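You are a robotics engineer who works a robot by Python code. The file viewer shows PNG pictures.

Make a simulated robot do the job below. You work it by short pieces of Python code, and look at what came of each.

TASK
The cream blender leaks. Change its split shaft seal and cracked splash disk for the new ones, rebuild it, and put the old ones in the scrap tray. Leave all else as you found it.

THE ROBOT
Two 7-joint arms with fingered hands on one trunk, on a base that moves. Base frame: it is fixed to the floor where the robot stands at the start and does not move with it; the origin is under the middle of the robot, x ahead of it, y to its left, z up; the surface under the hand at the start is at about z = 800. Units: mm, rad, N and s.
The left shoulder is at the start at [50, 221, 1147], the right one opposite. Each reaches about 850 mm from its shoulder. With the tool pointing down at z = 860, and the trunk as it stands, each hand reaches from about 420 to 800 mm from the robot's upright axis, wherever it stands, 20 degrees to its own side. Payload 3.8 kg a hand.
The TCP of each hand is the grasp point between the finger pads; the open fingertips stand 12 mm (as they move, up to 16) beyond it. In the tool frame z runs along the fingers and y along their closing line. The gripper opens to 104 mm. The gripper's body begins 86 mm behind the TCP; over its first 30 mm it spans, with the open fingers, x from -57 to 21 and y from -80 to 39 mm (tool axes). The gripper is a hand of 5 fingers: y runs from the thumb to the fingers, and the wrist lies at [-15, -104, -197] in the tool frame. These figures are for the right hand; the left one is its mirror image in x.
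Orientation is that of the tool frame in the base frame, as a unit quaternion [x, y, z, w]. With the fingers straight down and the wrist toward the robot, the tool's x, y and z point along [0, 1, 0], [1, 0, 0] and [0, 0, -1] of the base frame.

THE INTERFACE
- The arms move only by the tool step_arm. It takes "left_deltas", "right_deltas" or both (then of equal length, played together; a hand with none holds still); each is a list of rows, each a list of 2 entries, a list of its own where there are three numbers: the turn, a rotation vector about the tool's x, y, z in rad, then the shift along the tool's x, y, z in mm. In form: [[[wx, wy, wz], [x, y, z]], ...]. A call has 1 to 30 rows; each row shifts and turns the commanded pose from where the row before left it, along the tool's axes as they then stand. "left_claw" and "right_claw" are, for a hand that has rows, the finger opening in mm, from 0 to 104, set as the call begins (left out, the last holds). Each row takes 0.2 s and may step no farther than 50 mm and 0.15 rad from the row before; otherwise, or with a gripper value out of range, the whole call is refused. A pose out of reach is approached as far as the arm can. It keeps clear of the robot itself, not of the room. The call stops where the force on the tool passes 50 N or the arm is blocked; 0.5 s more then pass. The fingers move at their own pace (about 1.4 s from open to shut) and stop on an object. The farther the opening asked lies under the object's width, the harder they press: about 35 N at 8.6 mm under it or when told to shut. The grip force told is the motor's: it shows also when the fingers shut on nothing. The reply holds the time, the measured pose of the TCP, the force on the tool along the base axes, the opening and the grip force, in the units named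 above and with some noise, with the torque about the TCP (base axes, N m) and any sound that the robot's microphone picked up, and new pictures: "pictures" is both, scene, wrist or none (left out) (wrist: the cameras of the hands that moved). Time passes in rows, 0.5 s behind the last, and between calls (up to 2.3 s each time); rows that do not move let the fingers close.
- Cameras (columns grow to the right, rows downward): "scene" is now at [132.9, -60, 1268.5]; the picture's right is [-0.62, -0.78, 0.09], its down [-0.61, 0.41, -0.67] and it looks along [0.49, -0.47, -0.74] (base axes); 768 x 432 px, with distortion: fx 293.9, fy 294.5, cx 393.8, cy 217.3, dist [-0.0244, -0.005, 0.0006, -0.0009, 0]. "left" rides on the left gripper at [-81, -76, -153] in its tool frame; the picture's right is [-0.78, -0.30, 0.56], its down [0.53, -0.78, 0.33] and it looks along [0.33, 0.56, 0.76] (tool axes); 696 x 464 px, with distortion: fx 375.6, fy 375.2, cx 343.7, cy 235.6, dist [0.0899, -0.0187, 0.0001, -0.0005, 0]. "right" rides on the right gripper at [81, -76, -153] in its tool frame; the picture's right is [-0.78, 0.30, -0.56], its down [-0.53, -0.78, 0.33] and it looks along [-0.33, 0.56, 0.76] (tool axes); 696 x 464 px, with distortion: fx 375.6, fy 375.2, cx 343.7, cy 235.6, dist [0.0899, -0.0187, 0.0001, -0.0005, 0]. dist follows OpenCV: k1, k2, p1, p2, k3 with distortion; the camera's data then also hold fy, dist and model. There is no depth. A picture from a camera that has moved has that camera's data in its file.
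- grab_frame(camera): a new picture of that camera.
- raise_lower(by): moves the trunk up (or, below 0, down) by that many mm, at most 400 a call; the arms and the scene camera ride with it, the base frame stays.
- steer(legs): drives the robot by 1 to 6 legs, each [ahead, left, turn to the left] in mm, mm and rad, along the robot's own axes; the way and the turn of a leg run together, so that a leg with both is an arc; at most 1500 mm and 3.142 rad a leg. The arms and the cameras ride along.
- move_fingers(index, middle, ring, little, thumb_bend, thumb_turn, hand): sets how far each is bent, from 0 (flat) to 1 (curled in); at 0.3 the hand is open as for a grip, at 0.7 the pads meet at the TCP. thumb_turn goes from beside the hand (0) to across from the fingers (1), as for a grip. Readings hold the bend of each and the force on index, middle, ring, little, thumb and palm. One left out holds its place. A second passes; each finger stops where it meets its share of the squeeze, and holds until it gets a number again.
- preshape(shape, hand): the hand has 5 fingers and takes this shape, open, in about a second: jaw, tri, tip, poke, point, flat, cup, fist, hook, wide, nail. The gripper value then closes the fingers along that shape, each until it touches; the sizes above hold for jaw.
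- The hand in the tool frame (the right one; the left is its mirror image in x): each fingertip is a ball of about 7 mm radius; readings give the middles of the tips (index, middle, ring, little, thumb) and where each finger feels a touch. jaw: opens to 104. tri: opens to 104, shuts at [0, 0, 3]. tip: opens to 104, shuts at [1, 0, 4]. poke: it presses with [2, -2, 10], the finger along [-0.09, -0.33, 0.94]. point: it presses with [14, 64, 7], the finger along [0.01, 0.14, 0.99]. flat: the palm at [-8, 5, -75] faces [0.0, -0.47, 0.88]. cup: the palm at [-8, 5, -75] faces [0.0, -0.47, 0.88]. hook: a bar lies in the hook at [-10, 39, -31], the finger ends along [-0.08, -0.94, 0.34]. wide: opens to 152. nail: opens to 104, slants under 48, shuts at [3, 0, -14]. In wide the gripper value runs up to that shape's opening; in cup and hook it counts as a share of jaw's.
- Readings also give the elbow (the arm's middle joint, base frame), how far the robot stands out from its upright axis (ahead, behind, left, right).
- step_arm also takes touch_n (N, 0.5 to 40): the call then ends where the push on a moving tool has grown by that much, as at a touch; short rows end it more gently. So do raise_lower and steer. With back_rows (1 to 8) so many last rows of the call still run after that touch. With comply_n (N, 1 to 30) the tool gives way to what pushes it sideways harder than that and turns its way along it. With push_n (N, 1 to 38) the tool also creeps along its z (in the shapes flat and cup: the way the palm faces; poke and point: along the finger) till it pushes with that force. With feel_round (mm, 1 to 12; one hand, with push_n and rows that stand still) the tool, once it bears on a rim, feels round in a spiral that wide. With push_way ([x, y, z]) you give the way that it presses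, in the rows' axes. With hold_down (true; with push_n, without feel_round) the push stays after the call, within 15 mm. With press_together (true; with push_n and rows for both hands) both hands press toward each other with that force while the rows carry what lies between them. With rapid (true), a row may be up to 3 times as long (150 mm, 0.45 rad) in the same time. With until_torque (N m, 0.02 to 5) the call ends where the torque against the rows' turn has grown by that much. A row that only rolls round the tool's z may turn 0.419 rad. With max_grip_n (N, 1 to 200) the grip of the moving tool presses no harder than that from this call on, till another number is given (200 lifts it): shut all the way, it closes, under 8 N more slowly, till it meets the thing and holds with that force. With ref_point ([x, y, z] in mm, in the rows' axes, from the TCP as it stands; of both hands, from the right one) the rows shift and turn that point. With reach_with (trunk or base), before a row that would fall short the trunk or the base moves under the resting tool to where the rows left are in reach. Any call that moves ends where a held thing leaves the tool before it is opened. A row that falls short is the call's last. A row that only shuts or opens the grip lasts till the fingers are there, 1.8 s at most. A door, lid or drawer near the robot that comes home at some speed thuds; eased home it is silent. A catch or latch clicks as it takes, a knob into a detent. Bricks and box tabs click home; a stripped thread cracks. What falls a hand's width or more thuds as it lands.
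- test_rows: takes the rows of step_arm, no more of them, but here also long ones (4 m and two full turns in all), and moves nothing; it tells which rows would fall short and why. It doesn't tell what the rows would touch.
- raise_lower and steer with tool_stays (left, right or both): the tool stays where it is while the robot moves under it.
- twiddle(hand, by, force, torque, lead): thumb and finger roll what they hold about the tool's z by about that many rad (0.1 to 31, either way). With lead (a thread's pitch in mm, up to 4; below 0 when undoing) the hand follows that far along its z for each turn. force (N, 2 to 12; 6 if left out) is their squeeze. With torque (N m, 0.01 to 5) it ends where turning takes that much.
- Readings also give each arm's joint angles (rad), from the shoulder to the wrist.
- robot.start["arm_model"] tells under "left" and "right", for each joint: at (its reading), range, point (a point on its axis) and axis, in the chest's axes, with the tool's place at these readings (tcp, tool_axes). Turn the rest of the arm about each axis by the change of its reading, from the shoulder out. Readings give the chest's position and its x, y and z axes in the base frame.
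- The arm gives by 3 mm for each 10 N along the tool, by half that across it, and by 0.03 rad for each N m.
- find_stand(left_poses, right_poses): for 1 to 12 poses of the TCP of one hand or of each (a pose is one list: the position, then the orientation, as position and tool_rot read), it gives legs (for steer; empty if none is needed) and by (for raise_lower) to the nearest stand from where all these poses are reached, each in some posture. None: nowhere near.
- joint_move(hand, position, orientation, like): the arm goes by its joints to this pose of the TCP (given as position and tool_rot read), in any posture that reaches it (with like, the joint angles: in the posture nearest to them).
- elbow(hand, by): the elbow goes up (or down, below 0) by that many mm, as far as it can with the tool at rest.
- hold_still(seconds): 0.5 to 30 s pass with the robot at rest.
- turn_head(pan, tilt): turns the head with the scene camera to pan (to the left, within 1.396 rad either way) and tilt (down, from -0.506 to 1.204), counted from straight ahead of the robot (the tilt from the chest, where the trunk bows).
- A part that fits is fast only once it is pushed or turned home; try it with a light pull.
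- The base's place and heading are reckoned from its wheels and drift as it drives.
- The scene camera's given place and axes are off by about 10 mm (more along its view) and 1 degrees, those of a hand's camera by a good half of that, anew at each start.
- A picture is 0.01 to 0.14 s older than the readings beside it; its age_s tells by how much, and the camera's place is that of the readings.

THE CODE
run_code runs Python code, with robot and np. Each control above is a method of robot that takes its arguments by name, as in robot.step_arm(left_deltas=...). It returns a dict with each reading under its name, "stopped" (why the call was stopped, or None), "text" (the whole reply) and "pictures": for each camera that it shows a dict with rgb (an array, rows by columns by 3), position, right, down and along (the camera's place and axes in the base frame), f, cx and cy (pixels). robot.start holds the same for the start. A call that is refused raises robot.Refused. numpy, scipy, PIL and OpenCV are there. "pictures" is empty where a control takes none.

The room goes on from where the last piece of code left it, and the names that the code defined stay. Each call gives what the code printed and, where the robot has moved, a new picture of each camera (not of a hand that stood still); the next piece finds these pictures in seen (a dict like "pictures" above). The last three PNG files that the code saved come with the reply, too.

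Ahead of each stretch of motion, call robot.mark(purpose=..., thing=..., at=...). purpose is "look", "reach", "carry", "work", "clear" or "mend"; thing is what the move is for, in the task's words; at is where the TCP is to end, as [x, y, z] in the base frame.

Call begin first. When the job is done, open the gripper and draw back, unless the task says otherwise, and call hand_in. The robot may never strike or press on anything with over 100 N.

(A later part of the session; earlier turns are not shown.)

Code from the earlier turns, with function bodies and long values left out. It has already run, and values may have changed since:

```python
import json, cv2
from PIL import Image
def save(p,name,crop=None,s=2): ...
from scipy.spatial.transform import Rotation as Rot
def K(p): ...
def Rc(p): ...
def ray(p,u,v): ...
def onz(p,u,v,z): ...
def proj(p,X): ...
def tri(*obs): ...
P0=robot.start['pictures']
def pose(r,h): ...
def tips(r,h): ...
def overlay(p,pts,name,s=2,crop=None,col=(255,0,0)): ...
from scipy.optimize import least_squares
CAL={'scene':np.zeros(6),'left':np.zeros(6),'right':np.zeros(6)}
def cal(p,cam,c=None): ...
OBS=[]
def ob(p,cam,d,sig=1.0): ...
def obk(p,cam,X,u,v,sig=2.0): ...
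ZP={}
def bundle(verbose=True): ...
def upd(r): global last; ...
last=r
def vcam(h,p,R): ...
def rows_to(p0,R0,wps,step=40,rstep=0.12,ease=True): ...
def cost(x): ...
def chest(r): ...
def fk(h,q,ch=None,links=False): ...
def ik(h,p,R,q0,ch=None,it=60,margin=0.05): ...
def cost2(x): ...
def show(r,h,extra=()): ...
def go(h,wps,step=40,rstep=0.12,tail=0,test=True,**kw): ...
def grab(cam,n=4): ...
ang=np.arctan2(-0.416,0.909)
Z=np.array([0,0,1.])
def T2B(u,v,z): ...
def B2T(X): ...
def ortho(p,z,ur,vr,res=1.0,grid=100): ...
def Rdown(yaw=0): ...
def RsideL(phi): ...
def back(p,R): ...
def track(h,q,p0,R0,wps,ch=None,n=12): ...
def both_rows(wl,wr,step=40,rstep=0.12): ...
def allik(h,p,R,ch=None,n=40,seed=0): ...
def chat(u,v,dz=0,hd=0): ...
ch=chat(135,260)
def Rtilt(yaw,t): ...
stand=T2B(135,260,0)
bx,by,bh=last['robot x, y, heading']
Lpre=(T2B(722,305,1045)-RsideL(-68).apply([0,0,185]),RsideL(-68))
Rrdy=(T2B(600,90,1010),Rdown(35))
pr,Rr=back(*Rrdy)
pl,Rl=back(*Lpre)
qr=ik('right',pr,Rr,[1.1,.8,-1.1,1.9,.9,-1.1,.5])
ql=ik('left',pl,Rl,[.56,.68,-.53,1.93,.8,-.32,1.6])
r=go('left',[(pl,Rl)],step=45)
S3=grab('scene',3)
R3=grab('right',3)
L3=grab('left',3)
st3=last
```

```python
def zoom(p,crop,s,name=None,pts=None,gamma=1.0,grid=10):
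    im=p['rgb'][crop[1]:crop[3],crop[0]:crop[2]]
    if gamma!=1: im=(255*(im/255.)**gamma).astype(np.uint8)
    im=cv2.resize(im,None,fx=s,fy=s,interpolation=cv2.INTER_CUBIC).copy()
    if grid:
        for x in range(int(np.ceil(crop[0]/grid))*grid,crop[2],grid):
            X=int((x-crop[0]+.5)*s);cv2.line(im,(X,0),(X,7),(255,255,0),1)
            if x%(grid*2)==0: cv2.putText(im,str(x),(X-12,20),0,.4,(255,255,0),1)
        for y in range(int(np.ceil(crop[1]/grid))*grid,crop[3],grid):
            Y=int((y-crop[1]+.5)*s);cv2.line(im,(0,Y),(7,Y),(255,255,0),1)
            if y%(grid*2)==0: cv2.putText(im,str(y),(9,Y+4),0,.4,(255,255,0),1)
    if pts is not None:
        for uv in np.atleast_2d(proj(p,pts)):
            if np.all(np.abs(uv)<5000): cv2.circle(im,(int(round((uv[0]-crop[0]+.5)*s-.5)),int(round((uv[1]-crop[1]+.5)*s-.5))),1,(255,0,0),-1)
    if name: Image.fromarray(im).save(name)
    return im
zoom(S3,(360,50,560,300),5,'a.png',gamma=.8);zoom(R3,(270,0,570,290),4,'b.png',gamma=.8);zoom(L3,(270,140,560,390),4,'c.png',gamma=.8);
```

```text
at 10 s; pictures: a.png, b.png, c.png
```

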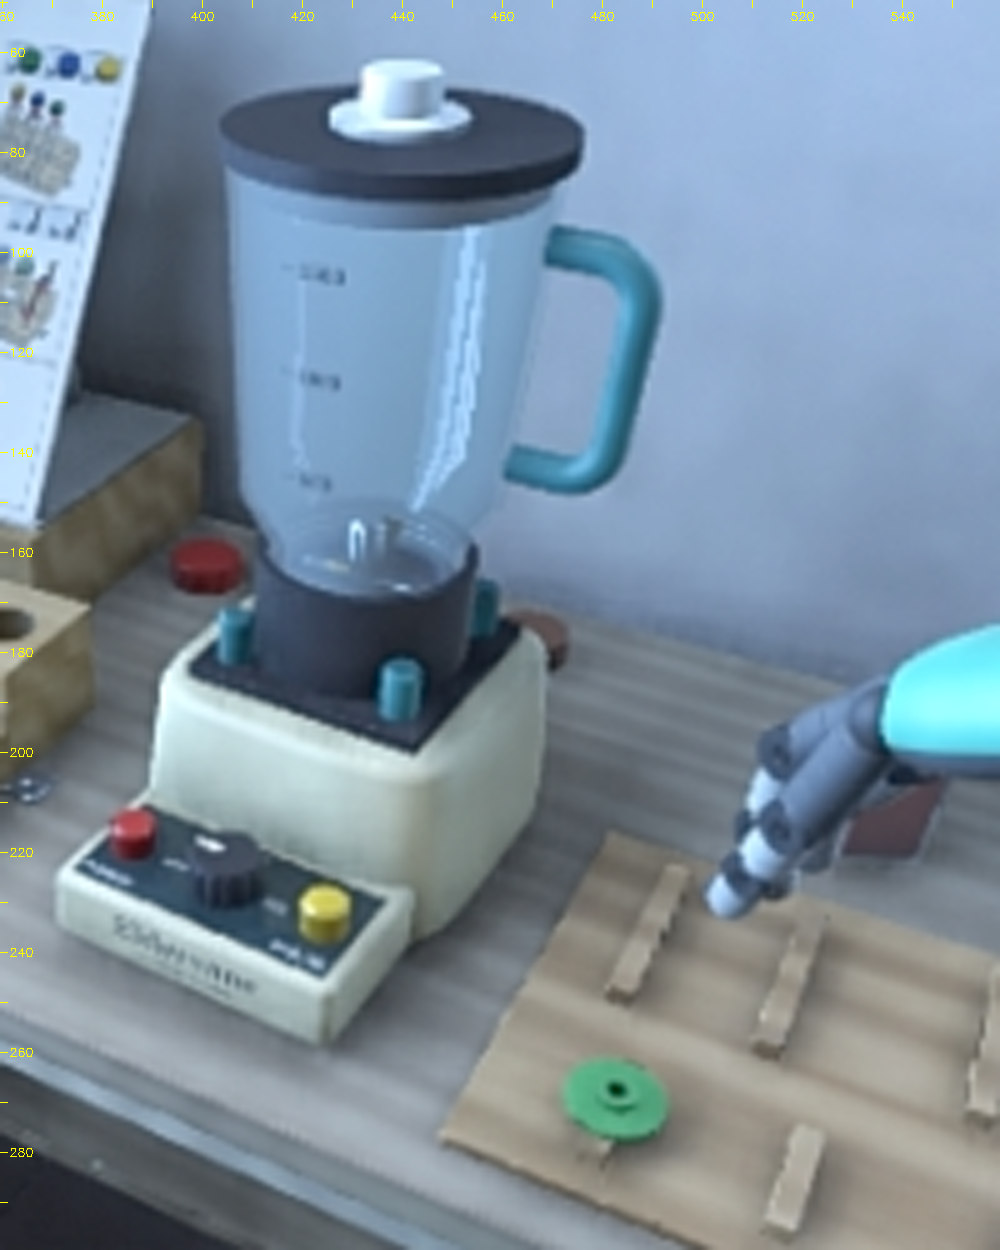

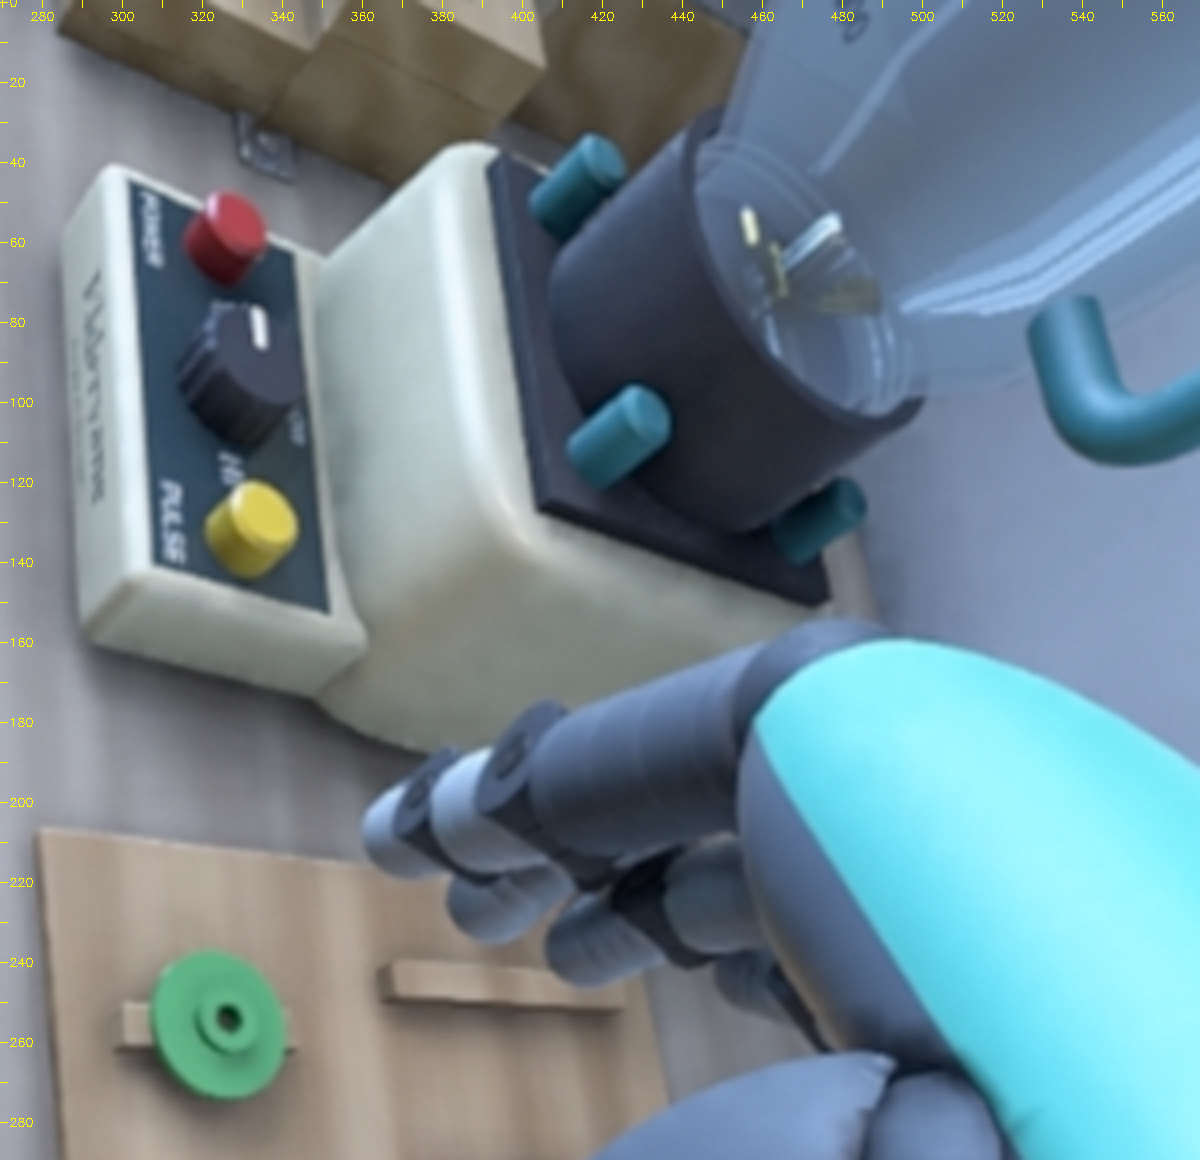

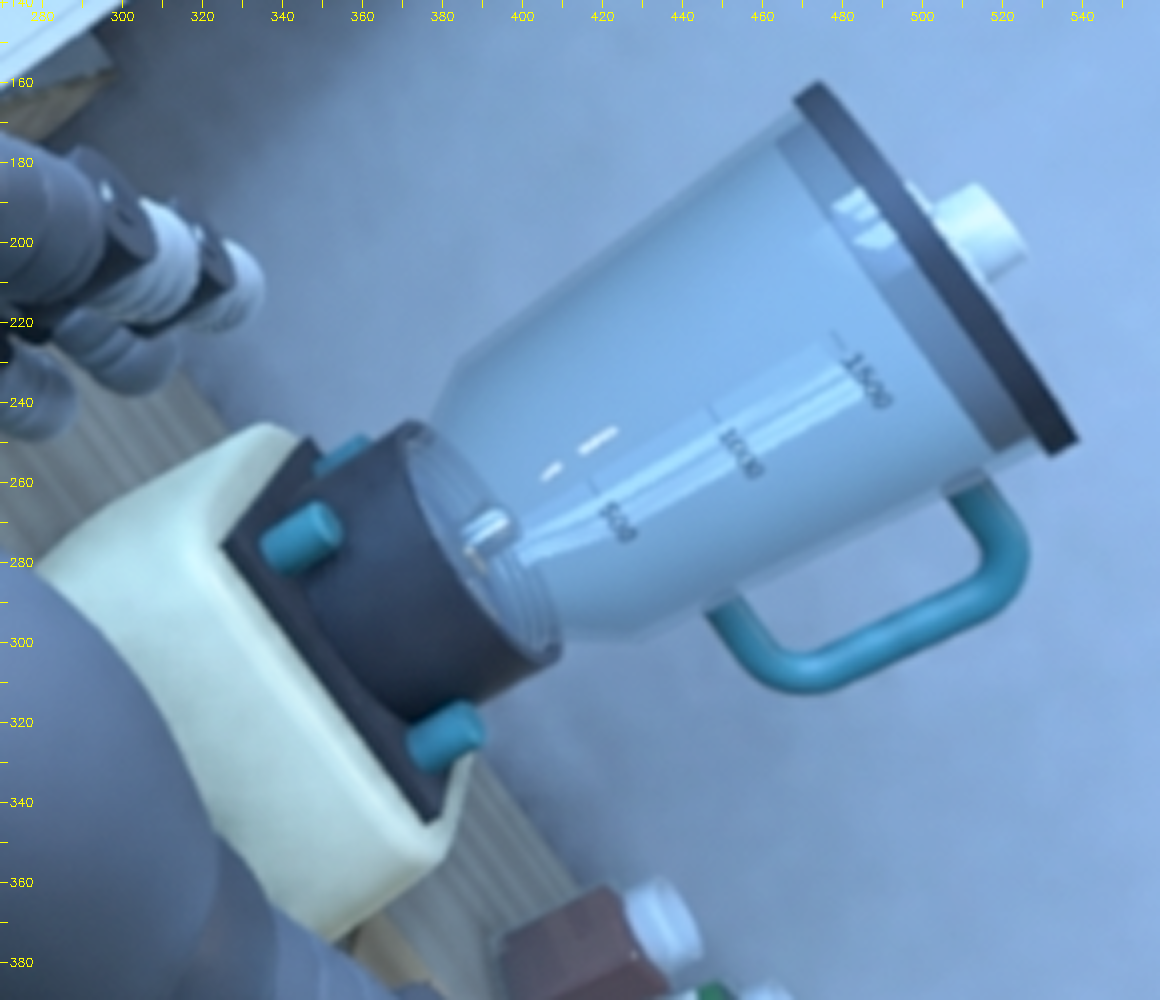

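```python
ob(S3,'scene',dict(postFR=(439.5,183.1),postFL=(406.5,172.9),ybtn=(424.3,229.9),rbtn=(385.9,214.1),disk=(482.9,267.5),bFL=(447.7,276.9),bBL=(481.5,215.5),cap=(440.1,63.9),seal=(592,309.3)),.7)
ob(R3,'right',dict(postFR=(431.25,102.75),postFL=(420.5,39.5),postBR=(481.5,125),ybtn=(335,129),rbtn=(328.25,55.75),disk=(326.75,254.25),bFL=(279.5,207.25)),.7)
ob(L3,'left',dict(postFL=(351,270.25),postFR=(386.5,320.5),cap=(519.5,194.5)),.8)
ob(P0['left'],'left',dict(postFR=(320,91),postBR=(329.5,21),postFL=(256.5,117)))
obk(S3,'scene',tips(st3,'right')[0],505.1,229.1,1.5);obk(S3,'scene',tips(st3,'right')[4],582.5,281.5,2);obk(S3,'scene',tips(st3,'left')[4],273,215.5,2)
PT=bundle()
for n in PT: print(n,B2T(PT[n]).round(1))
def circ(c,r,n=60): 
    a=np.linspace(0,2*np.pi,n,endpoint=False);return np.array(c)+r*np.stack([np.cos(a),np.sin(a),0*a],1)
ax=(PT['postFL']+PT['postBR'])/2;print('axis',ax,B2T(ax),B2T(PT['cap']))
def sil(p,c,u,v):
    o,d=ray(p,u,v);t=((c[:2]-o[:2])@d[:2])/(d[:2]@d[:2]);X=o+t*d;return round(np.linalg.norm(X[:2]-c[:2]),1),round(X[2],1)
cl3=cal(L3,'left')
for n,(a,b) in dict(lidtop=((820,82),(1080,441)),lidbot=((795,100),(1053,455)),jartop=((790,110),(1040,455)),shoulder=((458,363),(645,638)),neck=((432,420),(565,637)),collar=((410,420),(562,660)),handle=((1030,555),(800,694))).items():
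    print(n,[sil(cl3,ax,270+x/4-.5,140+y/4-.5) for x,y in (a,b)])
```

```text
scene [ 14.2  -12.52  -2.71] [ 0.39 -0.26 -0.19]
left [-3.15  2.83  2.32] [0.36 0.7  0.13]
right [-1.48  1.57  0.38] [-0.65 -0.79 -0.78]
rms 0.5240909790047478 max 2.034251598227854
bBL [ 798.9 -164.6  799.2]
bFL [582.2 -67.  800.6]
bFR [ 414.6 -425.1  803.9]
cap [ 791.7  -24.8 1166.6]
disk [ 596.2 -138.9  821.1]
gjar [ 802.2 -410.7  885.9]
postBR [811.1 -83.5 935.2]
postFL [770.9  34.2 937.2]
postFR [732.  -42.6 936.3]
rbtn [709.9  78.7 856.8]
ring [ 580.2 -427.   834.8]
seal [ 519.8 -335.8  808.1]
wcap [ 459.2 -498.9  811.3]
ybtn [660.6 -15.3 858.1]
ycap [ 526.2 -537.7  811.3]
bBL [795.  182.8 799.2]
bFL [557.2 181.3 800.6]
bFR [ 553.9 -214.   803.9]
cap [ 730.2  306.8 1166.6]
disk [600.  121.8 821.1]
gjar [900.3 -39.6 885.9]
postBR [772.3 261.6 935.2]
postFL [686.7 351.8 937.2]
postFR [683.4 265.9 936.3]
rbtn [612.7 367.  856.8]
ring [ 705.3 -146.8  834.8]
seal [612.4 -89.  808.1]
wcap [ 625.1 -262.5  811.3]
ybtn [607.1 261.  858.1]
ycap [ 702.2 -270.   811.3]
axis [790.98 -24.68 936.2 ] [729.51 306.72 936.2 ] [ 730.19  306.85 1166.62]
lidtop [(np.float64(68.9), np.float64(1146.9)), (np.float64(70.4), np.float64(1147.8))]
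lidbot [(np.float64(68.5), np.float64(1137.8)), (np.float64(70.3), np.float64(1139.3))]
jartop [(np.float64(66.7), np.float64(1134.8)), (np.float64(68.5), np.float64(1136.3))]
shoulder [(np.float64(57.1), np.float64(994.9)), (np.float64(59.9), np.float64(998.7))]
neck [(np.float64(44.9), np.float64(974.6)), (np.float64(46.3), np.float64(973.7))]
collar [(np.float64(49.3), np.float64(967.7)), (np.float64(52.7), np.float64(968.6))]
handle [(np.float64(93.3), np.float64(1117.2)), (np.float64(99.0), np.float64(1034.8))]
at 10 s; pictures: none, as the robot has not moved
```

```python
bx,by,bh=last['robot x, y, heading'];th=ang-bh
d=Rot.from_euler('z',-bh).apply(stand-np.array([bx,by,0]))[:2]
M=np.array([[np.sin(th),-(1-np.cos(th))],[1-np.cos(th),np.sin(th)]])/th
leg=np.linalg.solve(M,d);print(leg,th)
r=upd(robot.steer(legs=[[float(leg[0]),float(leg[1]),float(th)]]));show(r,'right');print(r['robot x, y, heading'],B2T(np.r_[r['robot x, y, heading'][:2],0]),ang)
r=upd(robot.turn_head(pan=-0.12,tilt=0.5))
S4=grab('scene',4);R4=grab('right',4);L4=grab('left',4);st4=last
print(B2T(pose(last,'left')[0]),B2T(pose(last,'right')[0]),last['chest position'])
```

```text
[192.33 224.24] -0.4261939251112054
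t 12.7 stopped: None | position=[583.3, -167.4, 1009.6] wrist_force=[0.3, 0.5, 0.2] torque=[0.0, -0.03, 0.0] gripper_width=103.7 gripper_force=0.0
[231.4, 177.9, -0.433] [136.38 258.06   0.  ] -0.4291939251112054
[ 651.67  476.61 1045.  ] [ 600.33   90.64 1009.6 ] [242.6, 172.5, 1151.7]
at 14 s; pictures: scene, right, left
```

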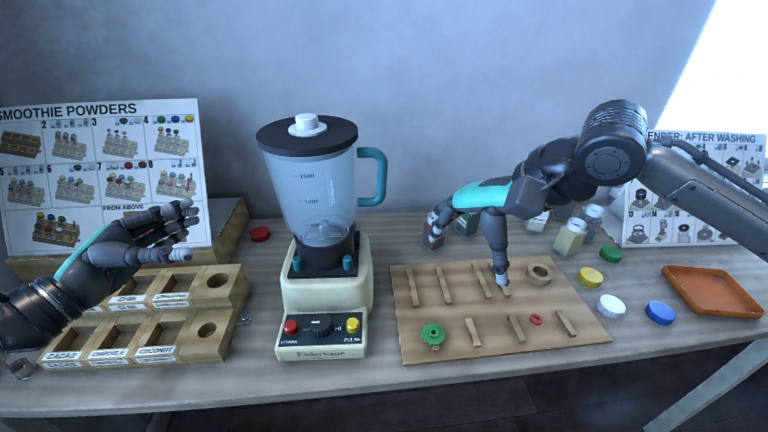

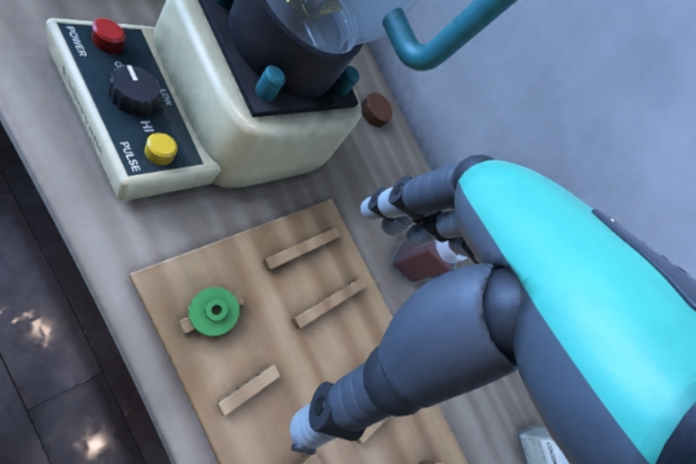

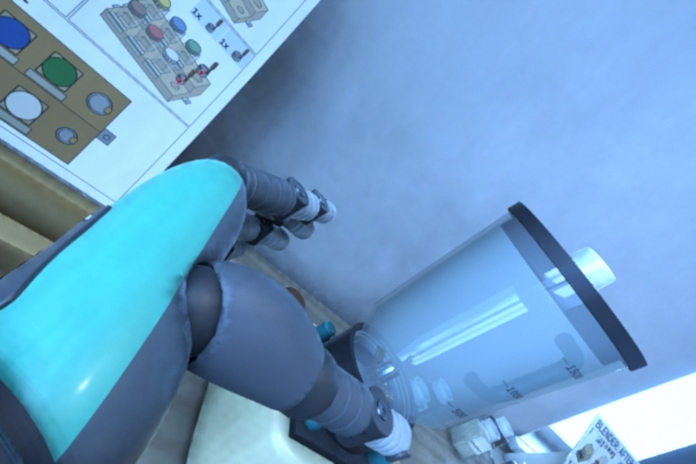

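```python
zoom(S4,(250,100,630,380),4,'a.png',gamma=.8);zoom(R4,(40,0,440,420),3,'b.png',gamma=.8);zoom(L4,(280,190,660,464),3,'c.png',gamma=.9);
for nm,p in (('scene',S4),('right',R4),('left',L4)):
    print(nm,{n:proj(cal(p,nm),X).round(1).tolist() for n,X in PT.items()})
```

```text
scene {'bBL': [387.6, 265.0], 'bFL': [401.7, 364.3], 'bFR': [612.2, 340.8], 'cap': [304.8, 117.4], 'disk': [431.7, 331.8], 'gjar': [470.8, 204.8], 'postBR': [349.5, 227.3], 'postFL': [296.3, 260.0], 'postFR': [346.6, 258.5], 'rbtn': [289.2, 326.0], 'ring': [543.1, 272.2], 'seal': [535.5, 319.2], 'wcap': [611.2, 304.5], 'ybtn': [352.5, 323.1], 'ycap': [590.9, 276.3]}
right {'bBL': [331.5, 197.0], 'bFL': [129.1, 271.9], 'bFR': [341.0, 750.3], 'cap': [567.8, -436.6], 'disk': [215.4, 307.4], 'gjar': [513.4, 306.8], 'postBR': [351.6, 72.2], 'postFL': [225.8, -27.6], 'postFR': [272.6, 72.9], 'rbtn': [105.6, 28.0], 'ring': [437.3, 506.5], 'seal': [326.3, 520.6], 'wcap': [432.1, 712.3], 'ybtn': [159.9, 144.4], 'ycap': [479.3, 628.0]}
left {'bBL': [330.0, 423.4], 'bFL': [345.7, 722.6], 'bFR': [538.4, 728.5], 'cap': [604.1, 267.7], 'disk': [396.5, 644.0], 'gjar': [442.6, 390.6], 'postBR': [379.5, 370.7], 'postFL': [333.5, 417.3], 'postFR': [393.4, 456.9], 'rbtn': [233.0, 569.4], 'ring': [488.3, 554.7], 'seal': [479.1, 648.5], 'wcap': [531.1, 647.1], 'ybtn': [334.9, 602.4], 'ycap': [509.5, 577.0]}
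at 14 s; pictures: a.png, b.png, c.png
```

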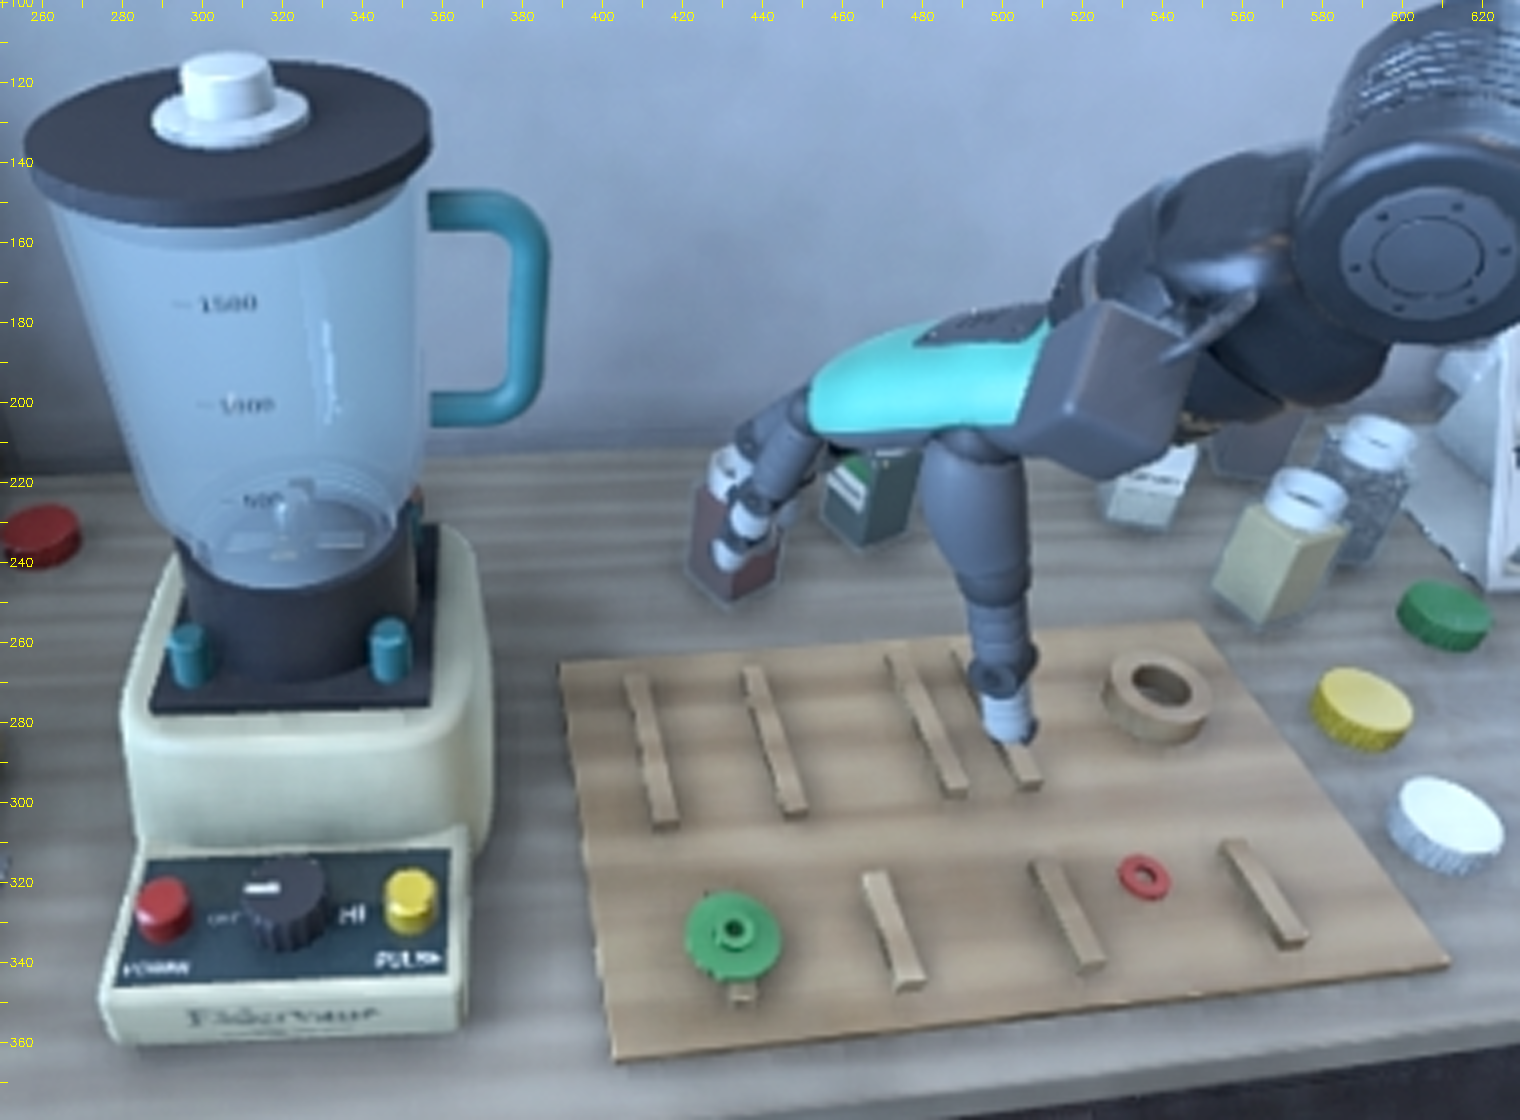

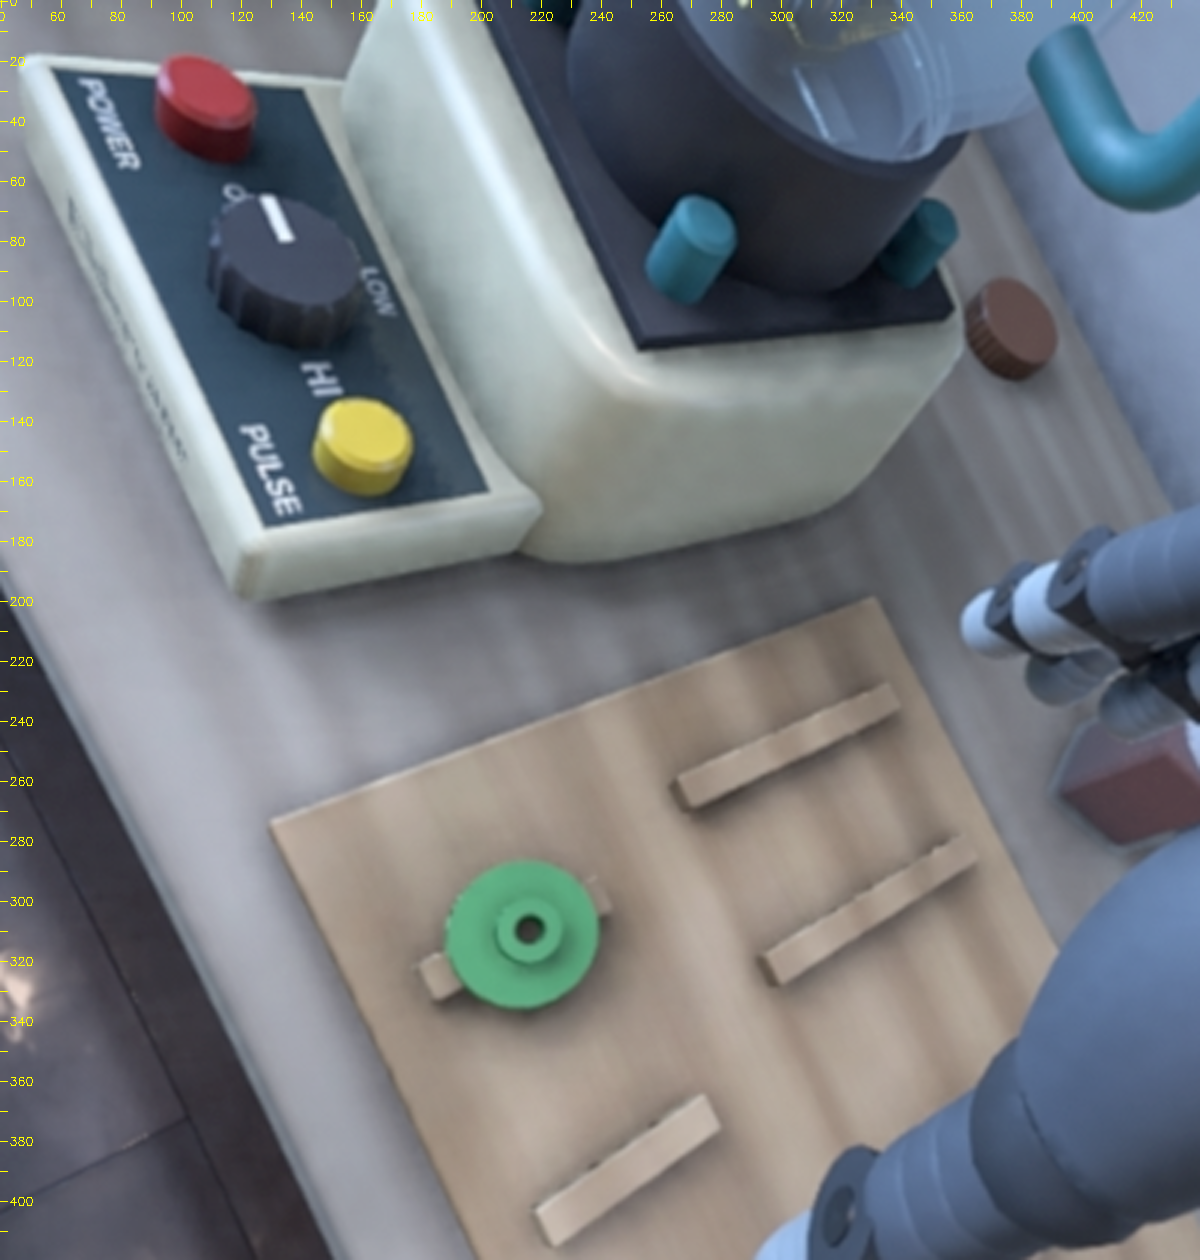

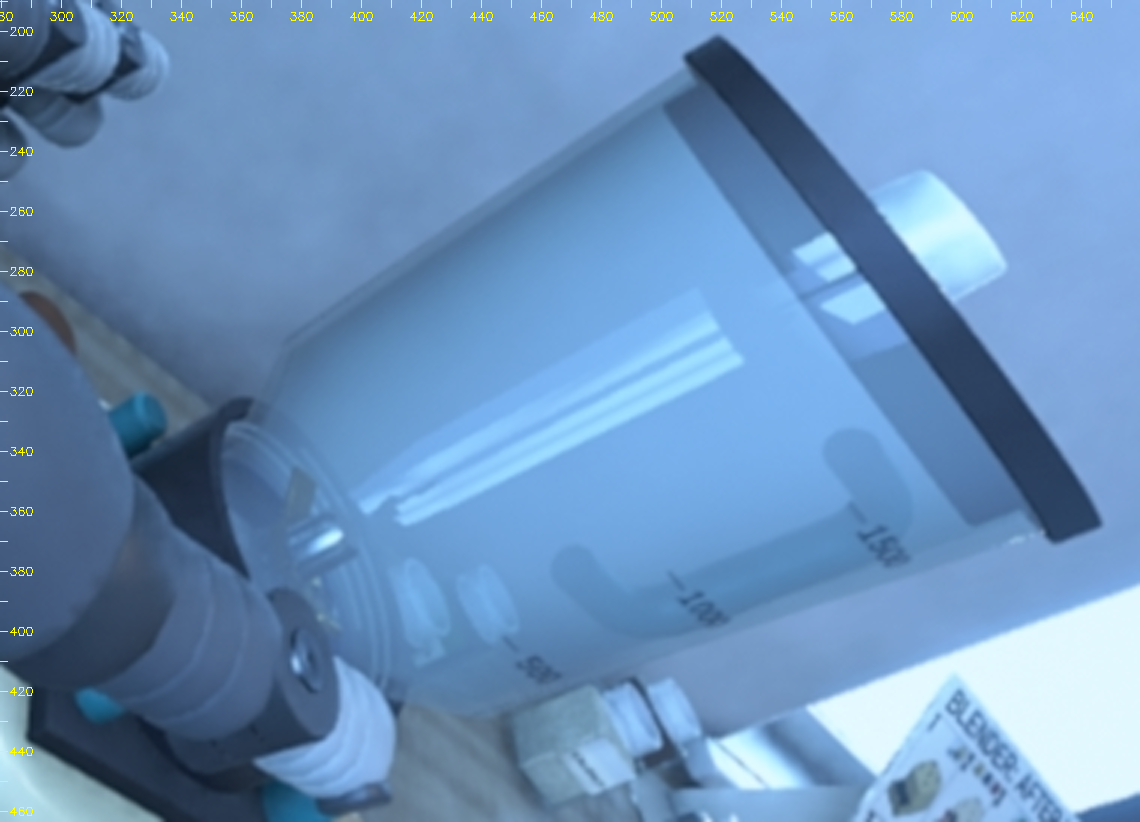

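```python
for o in OBS: o[0]['ep']=0
DRIFT=np.zeros(3)
def cal(p,cam,c=None,dr=None):
    c=CAL[cam] if c is None else c
    q=dict(p); R=Rc(p).T
    u,s,vt=np.linalg.svd(R); R=u@vt
    pos=np.array(p['position'],float)+R@c[:3]
    R2=R@Rot.from_rotvec(c[3:]).as_matrix()
    if p.get('ep',1)==0:
        dr=DRIFT if dr is None else dr
        Rd=Rot.from_rotvec([0,0,dr[2]]).as_matrix();pos=Rd@pos+[dr[0],dr[1],0];R2=Rd@R2
    q['position']=pos;q['right'],q['down'],q['along']=R2.T
    return q
def bundle(verbose=True):
    global DRIFT
    names=sorted({o[2] for o in OBS if isinstance(o[2],str)})
    names=[n for n in names if sum(1 for o in OBS if isinstance(o[2],str) and o[2]==n)>1]
    X0=[tri(*[(cal(o[0],o[1]),o[3],o[4]) for o in OBS if isinstance(o[2],str) and o[2]==n])[0] for n in names]
    cams=['scene','left','right']
    x0=np.concatenate([CAL[c] for c in cams]+[DRIFT]+X0)
    G={}
    for o in OBS:
        if isinstance(o[2],str) and o[2] not in names: continue
        G.setdefault((id(o[0]),isinstance(o[2],str)),[]).append(o)
    def f(x,lab=None):
        C={c:x[6*i:6*i+6] for i,c in enumerate(cams)}; X={n:x[21+3*i:24+3*i] for i,n in enumerate(names)}
        res=[]
        for (i,isn),os_ in G.items():
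            q=cal(os_[0][0],os_[0][1],C[os_[0][1]],x[18:21] if isn else np.zeros(3))
            uv=np.atleast_2d(proj(q,[X[o[2]] if isn else o[2] for o in os_]))
            e=(uv-[[o[3],o[4]] for o in os_])/np.array([o[5] for o in os_])[:,None];res+=list(e.ravel())
            if lab is not None: lab+=[(o[1],o[2] if isn else 'known',ee.round(1)) for o,ee in zip(os_,e) if np.abs(ee).max()>2]
        for c in cams:
            k=1 if c=='scene' else .55
            res+=list(C[c]/(k*np.array([10,10,15,.02,.02,.02])))
        res+=list(x[18:21]/[4,4,.005])
        for n,(z,s) in ZP.items():
            if n in X: res.append((X[n][2]-z)/s)
        for a,b in SAMEZ:
            if a in X and b in X: res.append((X[a][2]-X[b][2])/.4)
        return np.array(res)
    sol=least_squares(f,x0,x_scale=np.concatenate([np.tile([1,1,1,.002,.002,.002],3),[1,1,.002],np.ones(3*len(names))]),loss='soft_l1',f_scale=2)
    x=sol.x
    for i,c in enumerate(cams): CAL[c]=x[6*i:6*i+6].copy()
    DRIFT=x[18:21].copy()
    PT={n:x[21+3*i:24+3*i] for i,n in enumerate(names)}
    if verbose:
        for c in cams: print(c,CAL[c][:3],np.degrees(CAL[c][3:]))
        lab=[];f(x,lab);print('drift',DRIFT[:2],DRIFT[2],'rms',np.sqrt(np.mean(sol.fun**2)),lab)
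        for n in names: print(n,B2T(PT[n]).round(1))
    return PT
SAMEZ=[('bFL','bBL'),('bFL','bFR'),('bFL','bBR'),('postFL','postFR'),('postBR','postFR'),('postBL','postFR'),('rbtn','ybtn')]
ob(S4,'scene',dict(cap=(306,116.5),postFL=(296.25,258),postFR=(347,257),rbtn=(290.25,323.25),ybtn=(352,321.5),disk=(433,331.75),seal=(535.75,318.25),bFL=(402.75,364),bBL=(389,265.25),bFR=(612,340),bBR=(548.75,254.5),ring=(539.75,270.25),wcap=(612.25,303.25),ycap=(590.75,274)),.6)
ob(R4,'right',dict(postFR=(275.2,74.5),postBR=(351.2,73.8),rbtn=(108.5,30.2),ybtn=(161.2,143.5),disk=(216.2,309.2),bFL=(129.5,273.8),bBL=(331.2,198.5)),.7)
ob(L4,'left',dict(cap=(601.2,262.2),postBL=(328.8,327.2)),.8)
obk(S4,'scene',tips(st4,'right')[0],431.5,238,1.5)
PT=bundle()
ax=(PT['postFL']+PT['postBR'])/2;print('axis',B2T(ax),B2T(PT['cap']))
cl4,cs4=cal(L4,'left'),cal(S4,'scene')
for n,(a,b) in dict(lidtop=((719,35),(1102,522)),lidbot=((684,59),(1055,542)),shoulder=((282,345),(470,716))).items():
    print(n,[sil(cl4,ax,280+x/3-.5,190+y/3-.5) for x,y in (a,b)])
print([sil(cs4,ax,250+x/4-.5,100+y/4-.5) for x,y in ((24,142),(432,122),(95,350),(420,340),(175,545),(413,530))])
```

```text
scene [ 14.34 -11.57  -3.48] [ 0.52 -0.24 -0.16]
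left [-2.55  3.83  2.36] [0.6  0.59 0.47]
right [-0.29  1.95  0.76] [-0.62 -0.93 -0.37]
drift [ 1.27 -1.15] 0.0002522759341992613 rms 0.6185455831959725 [('scene', 'gjar', array([0.3, 2.1])), ('left', 'ybtn', array([-2.1,  0.2]))]
bBL [789.7 179.9 804.8]
bFL [556.6 179.7 804.7]
bFR [ 554.9 -214.3  804.8]
cap [ 735.   306.  1166.9]
disk [598.8 120.4 824.6]
gjar [906.5 -40.9 884.7]
postBR [772.5 259.1 935.8]
postFL [692.  352.7 935.9]
postFR [687.1 265.2 935.8]
rbtn [615.5 365.5 858.2]
ring [ 716.4 -148.6  827.7]
seal [613.6 -89.7 809.5]
wcap [ 623.1 -260.9  816.8]
ybtn [609.6 261.6 858.2]
ycap [ 705.7 -271.6  812.9]
axis [732.26 305.89 935.88] [ 735.03  306.03 1166.93]
lidtop [(np.float64(72.7), np.float64(1147.4)), (np.float64(67.1), np.float64(1147.2))]
lidbot [(np.float64(72.0), np.float64(1136.9)), (np.float64(67.4), np.float64(1137.1))]
shoulder [(np.float64(61.4), np.float64(991.4)), (np.float64(54.4), np.float64(989.5))]
[(np.float64(70.2), np.float64(1151.5)), (np.float64(71.4), np.float64(1146.1)), (np.float64(64.5), np.float64(1068.4)), (np.float64(61.5), np.float64(1054.0)), (np.float64(52.6), np.float64(966.9)), (np.float64(52.1), np.float64(953.2))]
at 14 s; pictures: none, as the robot has not moved
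```

```python
AX=T2B(733.5,306.5,0)
RJ=RsideL(-68);pJ=AX+Z*1043
robot.mark(purpose='reach',thing='blender jar',at=list(pJ))
r=upd(robot.preshape(shape='wide',hand='left'));show(r,'left',['fingertips','bend'])
r=go('left',[(pJ-RJ.apply([0,0,70]),RJ)],step=30,claw=152,pictures='wrist')
print(r['left_fingertips'],B2T(tips(r,'left')))
L5=grab('left',2);S5=grab('scene',2)
overlay(cal(L5,'left'),np.vstack([circ(AX+Z*1147,70),circ(AX+Z*991,58),circ(AX+Z*1043,61)]),'a.png');
zoom(S5,(150,100,420,330),4,'b.png');
```

```text
t 14.8 stopped: None | position=[791.0, 162.3, 1045.0] wrist_force=[-0.1, 0.9, 0.7] torque=[-0.01, 0.03, 0.0] gripper_width=151.4 gripper_force=0.1 fingertips=[[-5.4, 82.4, -13.6], [11.2, 81.2, -12.0], [27.8, 81.9, -15.4], [45.0, 74.1, -33.4], [-0.2, -84.4, -14.2]] bend=[0.14, 0.17, 0.14, 0.04, 0.0, 1.0]
t 16.2 stopped: None | position=[798.3, 42.2, 1040.4] wrist_force=[-0.5, 0.0, -0.1] torque=[0.01, 0.01, 0.0] gripper_width=152.3 gripper_force=0.1
[[-5.5, 83.1, -14.8], [11.0, 83.6, -12.8], [28.3, 83.3, -17.3], [44.8, 74.5, -35.3], [-0.2, -84.4, -16.2]] [[ 779.83  415.45 1045.8 ]
 [ 781.04  413.76 1029.31]
 [ 779.06  417.8  1012.  ]
 [ 764.15  431.17  995.49]
 [ 624.02  353.96 1040.67]]
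at 16 s; pictures: scene, left, a.png, b.png
```

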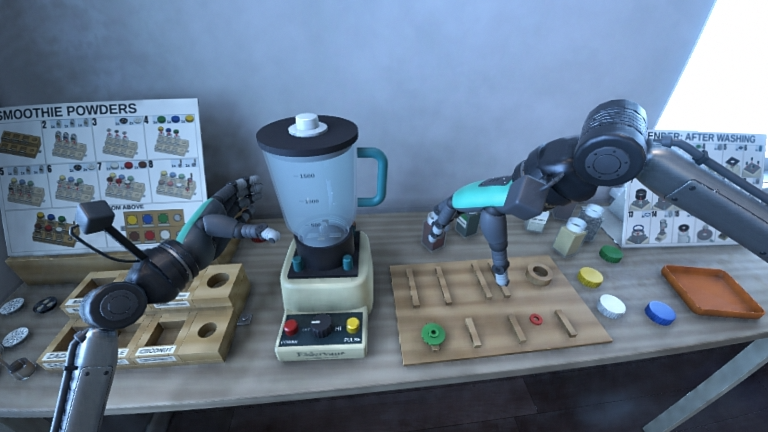

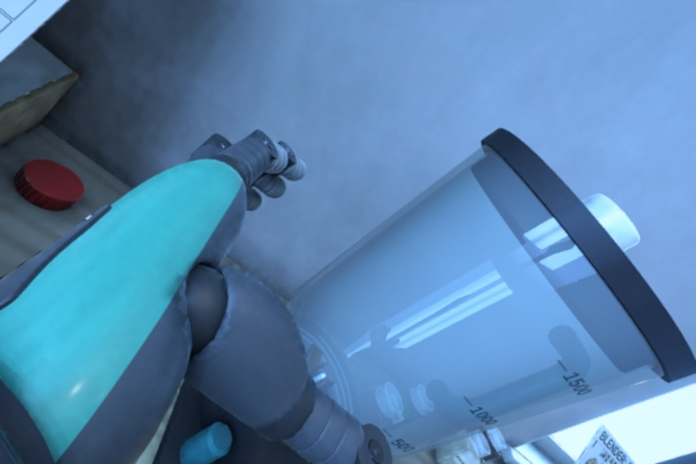

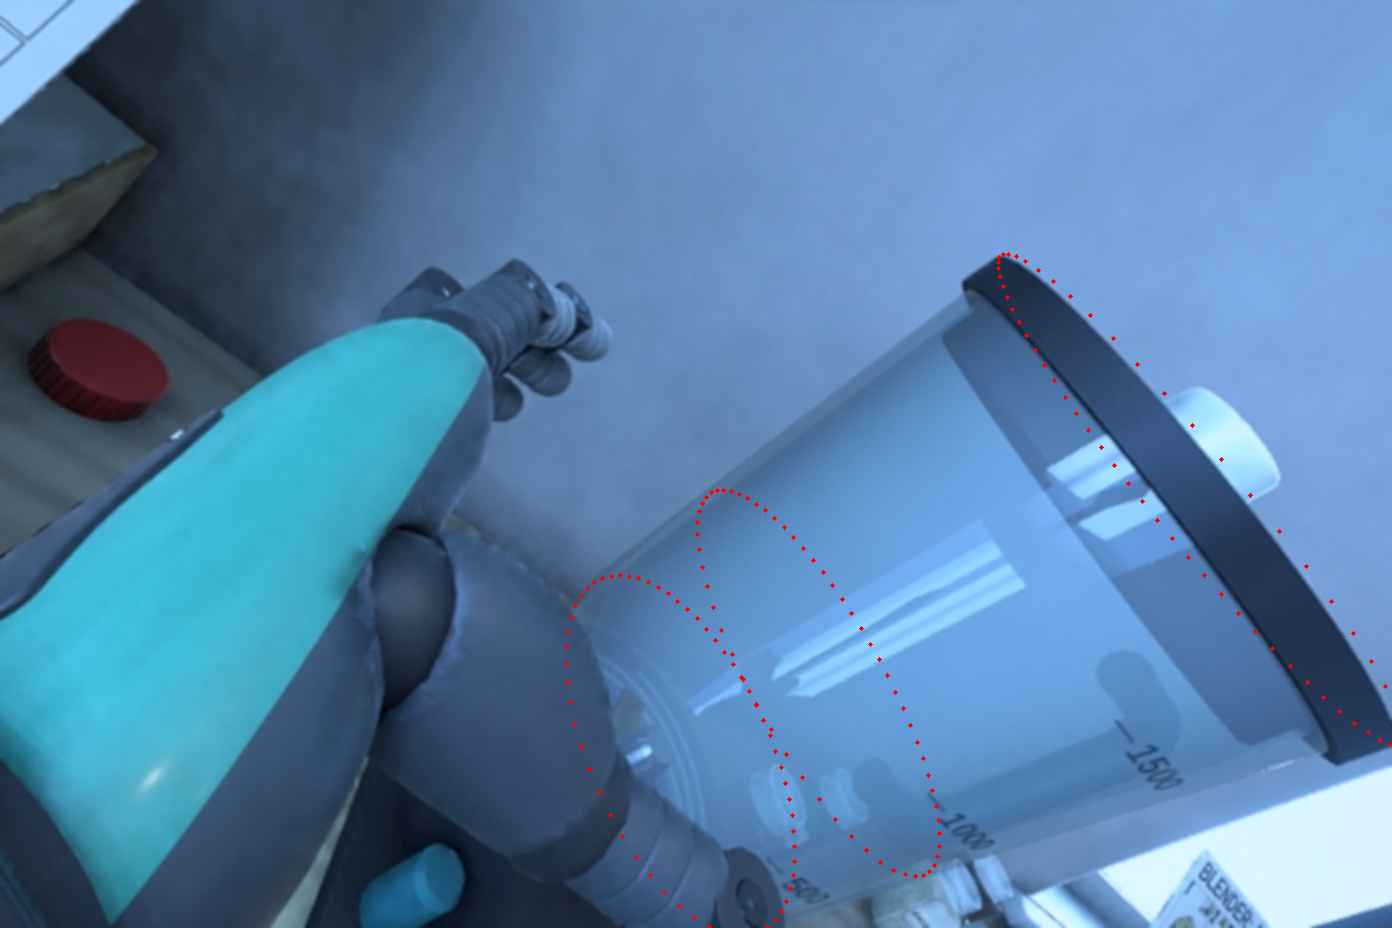

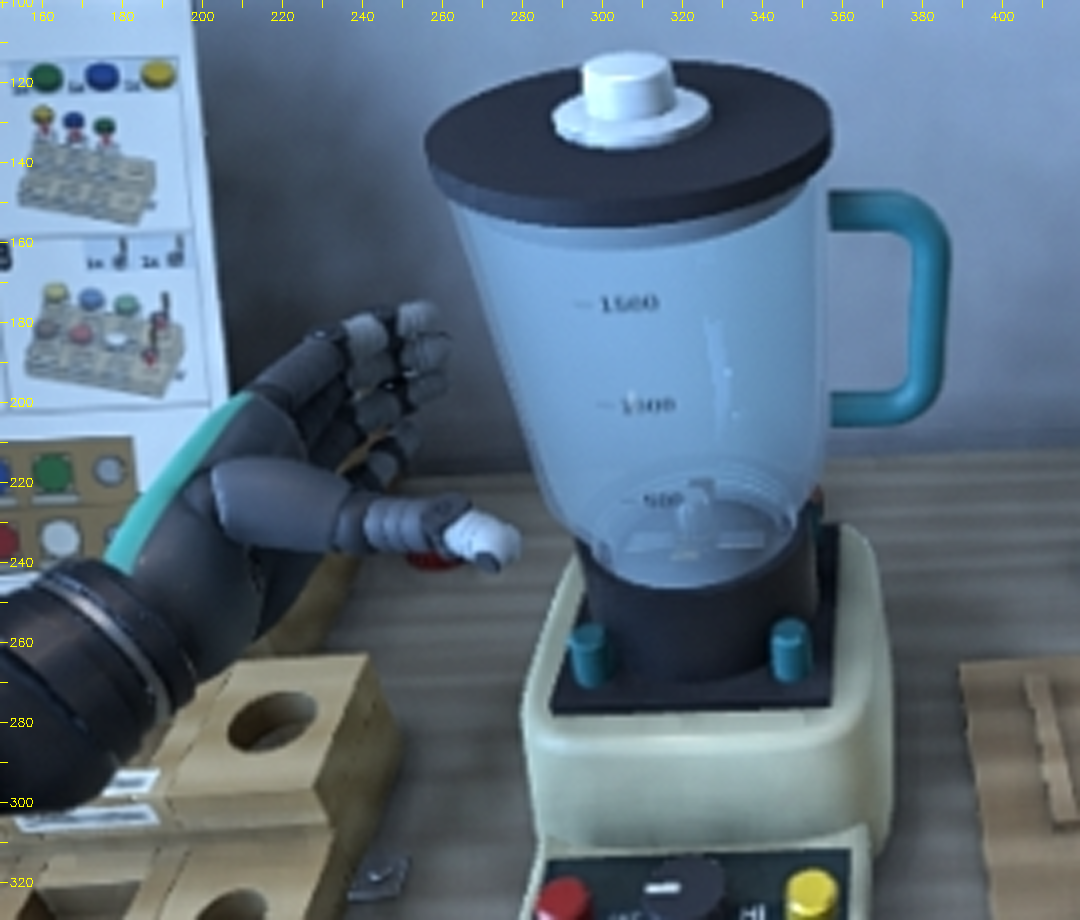

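```python
AX=T2B(734,307,0);pJ=AX+Z*1041
r=go('left',[(pJ-RJ.apply([0,0,20]),RJ),(pJ+RJ.apply([0,0,5]),RJ)],step=12,touch_n=2.0,pictures='none');show(r,'left',['finger forces','fingertips'])
p,R=pose(r,'left');print('jar axis in tool',R.inv().apply(pJ-p))
print([l for l in r['text'].split('\n') if 'touch' in l])
```

```text
t 19.7 stopped: stopped in row 8 (left hand): the force on the tool changed by as much as was asked; the commanded pose now lies on the row's line, as far along as the tool got | position=[795.0, -22.9, 1044.1] wrist_force=[-1.3, 0.8, 0.3] torque=[-0.02, -0.05, 0.03] gripper_width=152.3 gripper_force=0.0
t 19.7 stopped: stopped in row 8 (left hand): the force on the tool changed by as much as was asked; the commanded pose now lies on the row's line, as far along as the tool got | position=[795.0, -22.9, 1044.1] wrist_force=[-1.3, 0.8, 0.3] torque=[-0.02, -0.05, 0.03] gripper_width=152.3 gripper_force=0.0 finger forces=[0.1, 0.1, 0.0, 0.0, 1.8, 0.0] fingertips=[[-5.5, 83.1, -14.8], [11.0, 83.6, -12.8], [28.3, 83.3, -17.3], [44.8, 74.5, -35.3], [0.0, -83.9, -14.5]]
jar axis in tool [3.1  0.34 3.37]
['left_touch: [-, -, -, -, [2.2, -48.6, -37.2]]']
at 20 s; pictures: scene, left
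```

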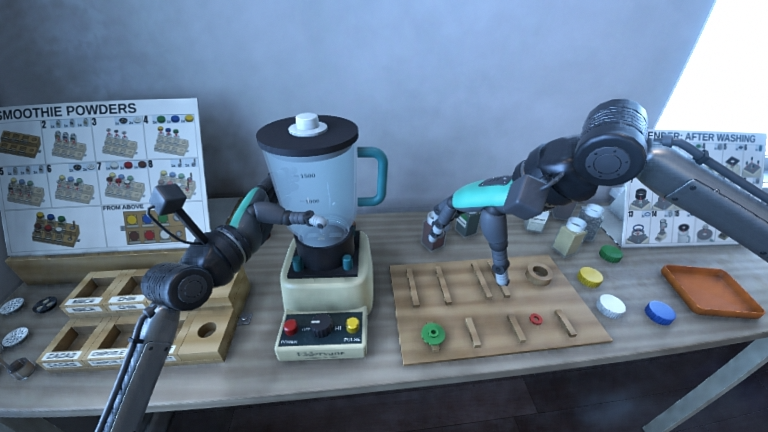

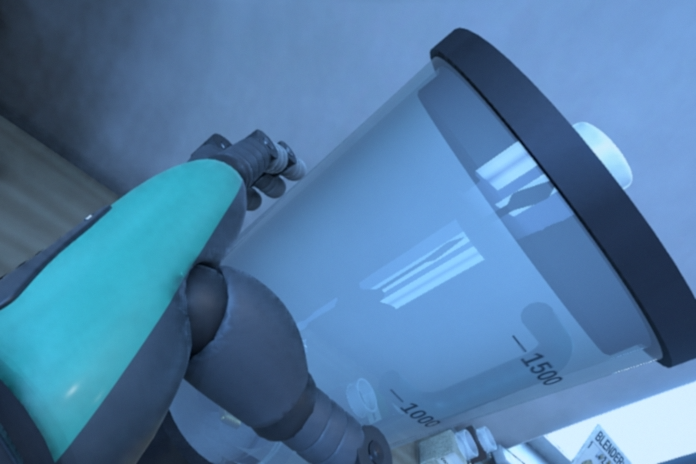

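```python
Z0=[[0,0,0],[0,0,0]]
def touch(r,h): return [l for l in r['text'].split('\n') if l.startswith(h+'_touch')]
r=upd(robot.step_arm(left_deltas=[[[0,0,0],[0,-4,1]],[[0,0,0],[0,-3,2]],[[0,0,0],[0,-2,3]]],touch_n=3));show(r,'left',['finger forces']);print(touch(r,'left'))
r=upd(robot.step_arm(left_deltas=[Z0]*5,left_claw=90,max_grip_n=12));show(r,'left',['finger forces','fingertips','bend']);print(touch(r,'left'))
p,R=pose(r,'left');print('jar axis in tool',R.inv().apply(pJ-p),'F tool',R.inv().apply(r['left_wrist_force']))
```

```text
t 20.8 stopped: None | position=[786.6, -27.5, 1045.3] wrist_force=[0.2, 0.3, -0.5] torque=[0.03, 0.02, 0.02] gripper_width=152.3 gripper_force=0.0 finger forces=[0.0, 0.0, 0.0, 0.0, 0.1, 0.0]
[]
t 22.5 stopped: None | position=[791.0, -24.7, 1045.3] wrist_force=[6.4, 2.7, 1.9] torque=[0.05, -0.38, 0.09] gripper_width=122.4 gripper_force=11.4 finger forces=[7.3, 3.1, 0.5, 5.1, 8.9, 0.0] fingertips=[[-6.7, 68.2, -2.7], [10.4, 67.6, 0.4], [27.4, 67.2, -3.8], [42.8, 61.6, -22.8], [0.6, -68.2, -3.7]] bend=[0.26, 0.26, 0.25, 0.23, 0.0, 1.0]
['left_touch: [[-7.6, 61.9, -6.6], [10.0, 60.6, -0.6], [26.9, 61.9, -5.2], [44.6, 45.1, -35.8], [-0.5, -61.8, -5.5]]']
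jar axis in tool [4.34 4.2  1.43] F tool [-1.84  6.31 -2.94]
at 23 s; pictures: scene, left
```

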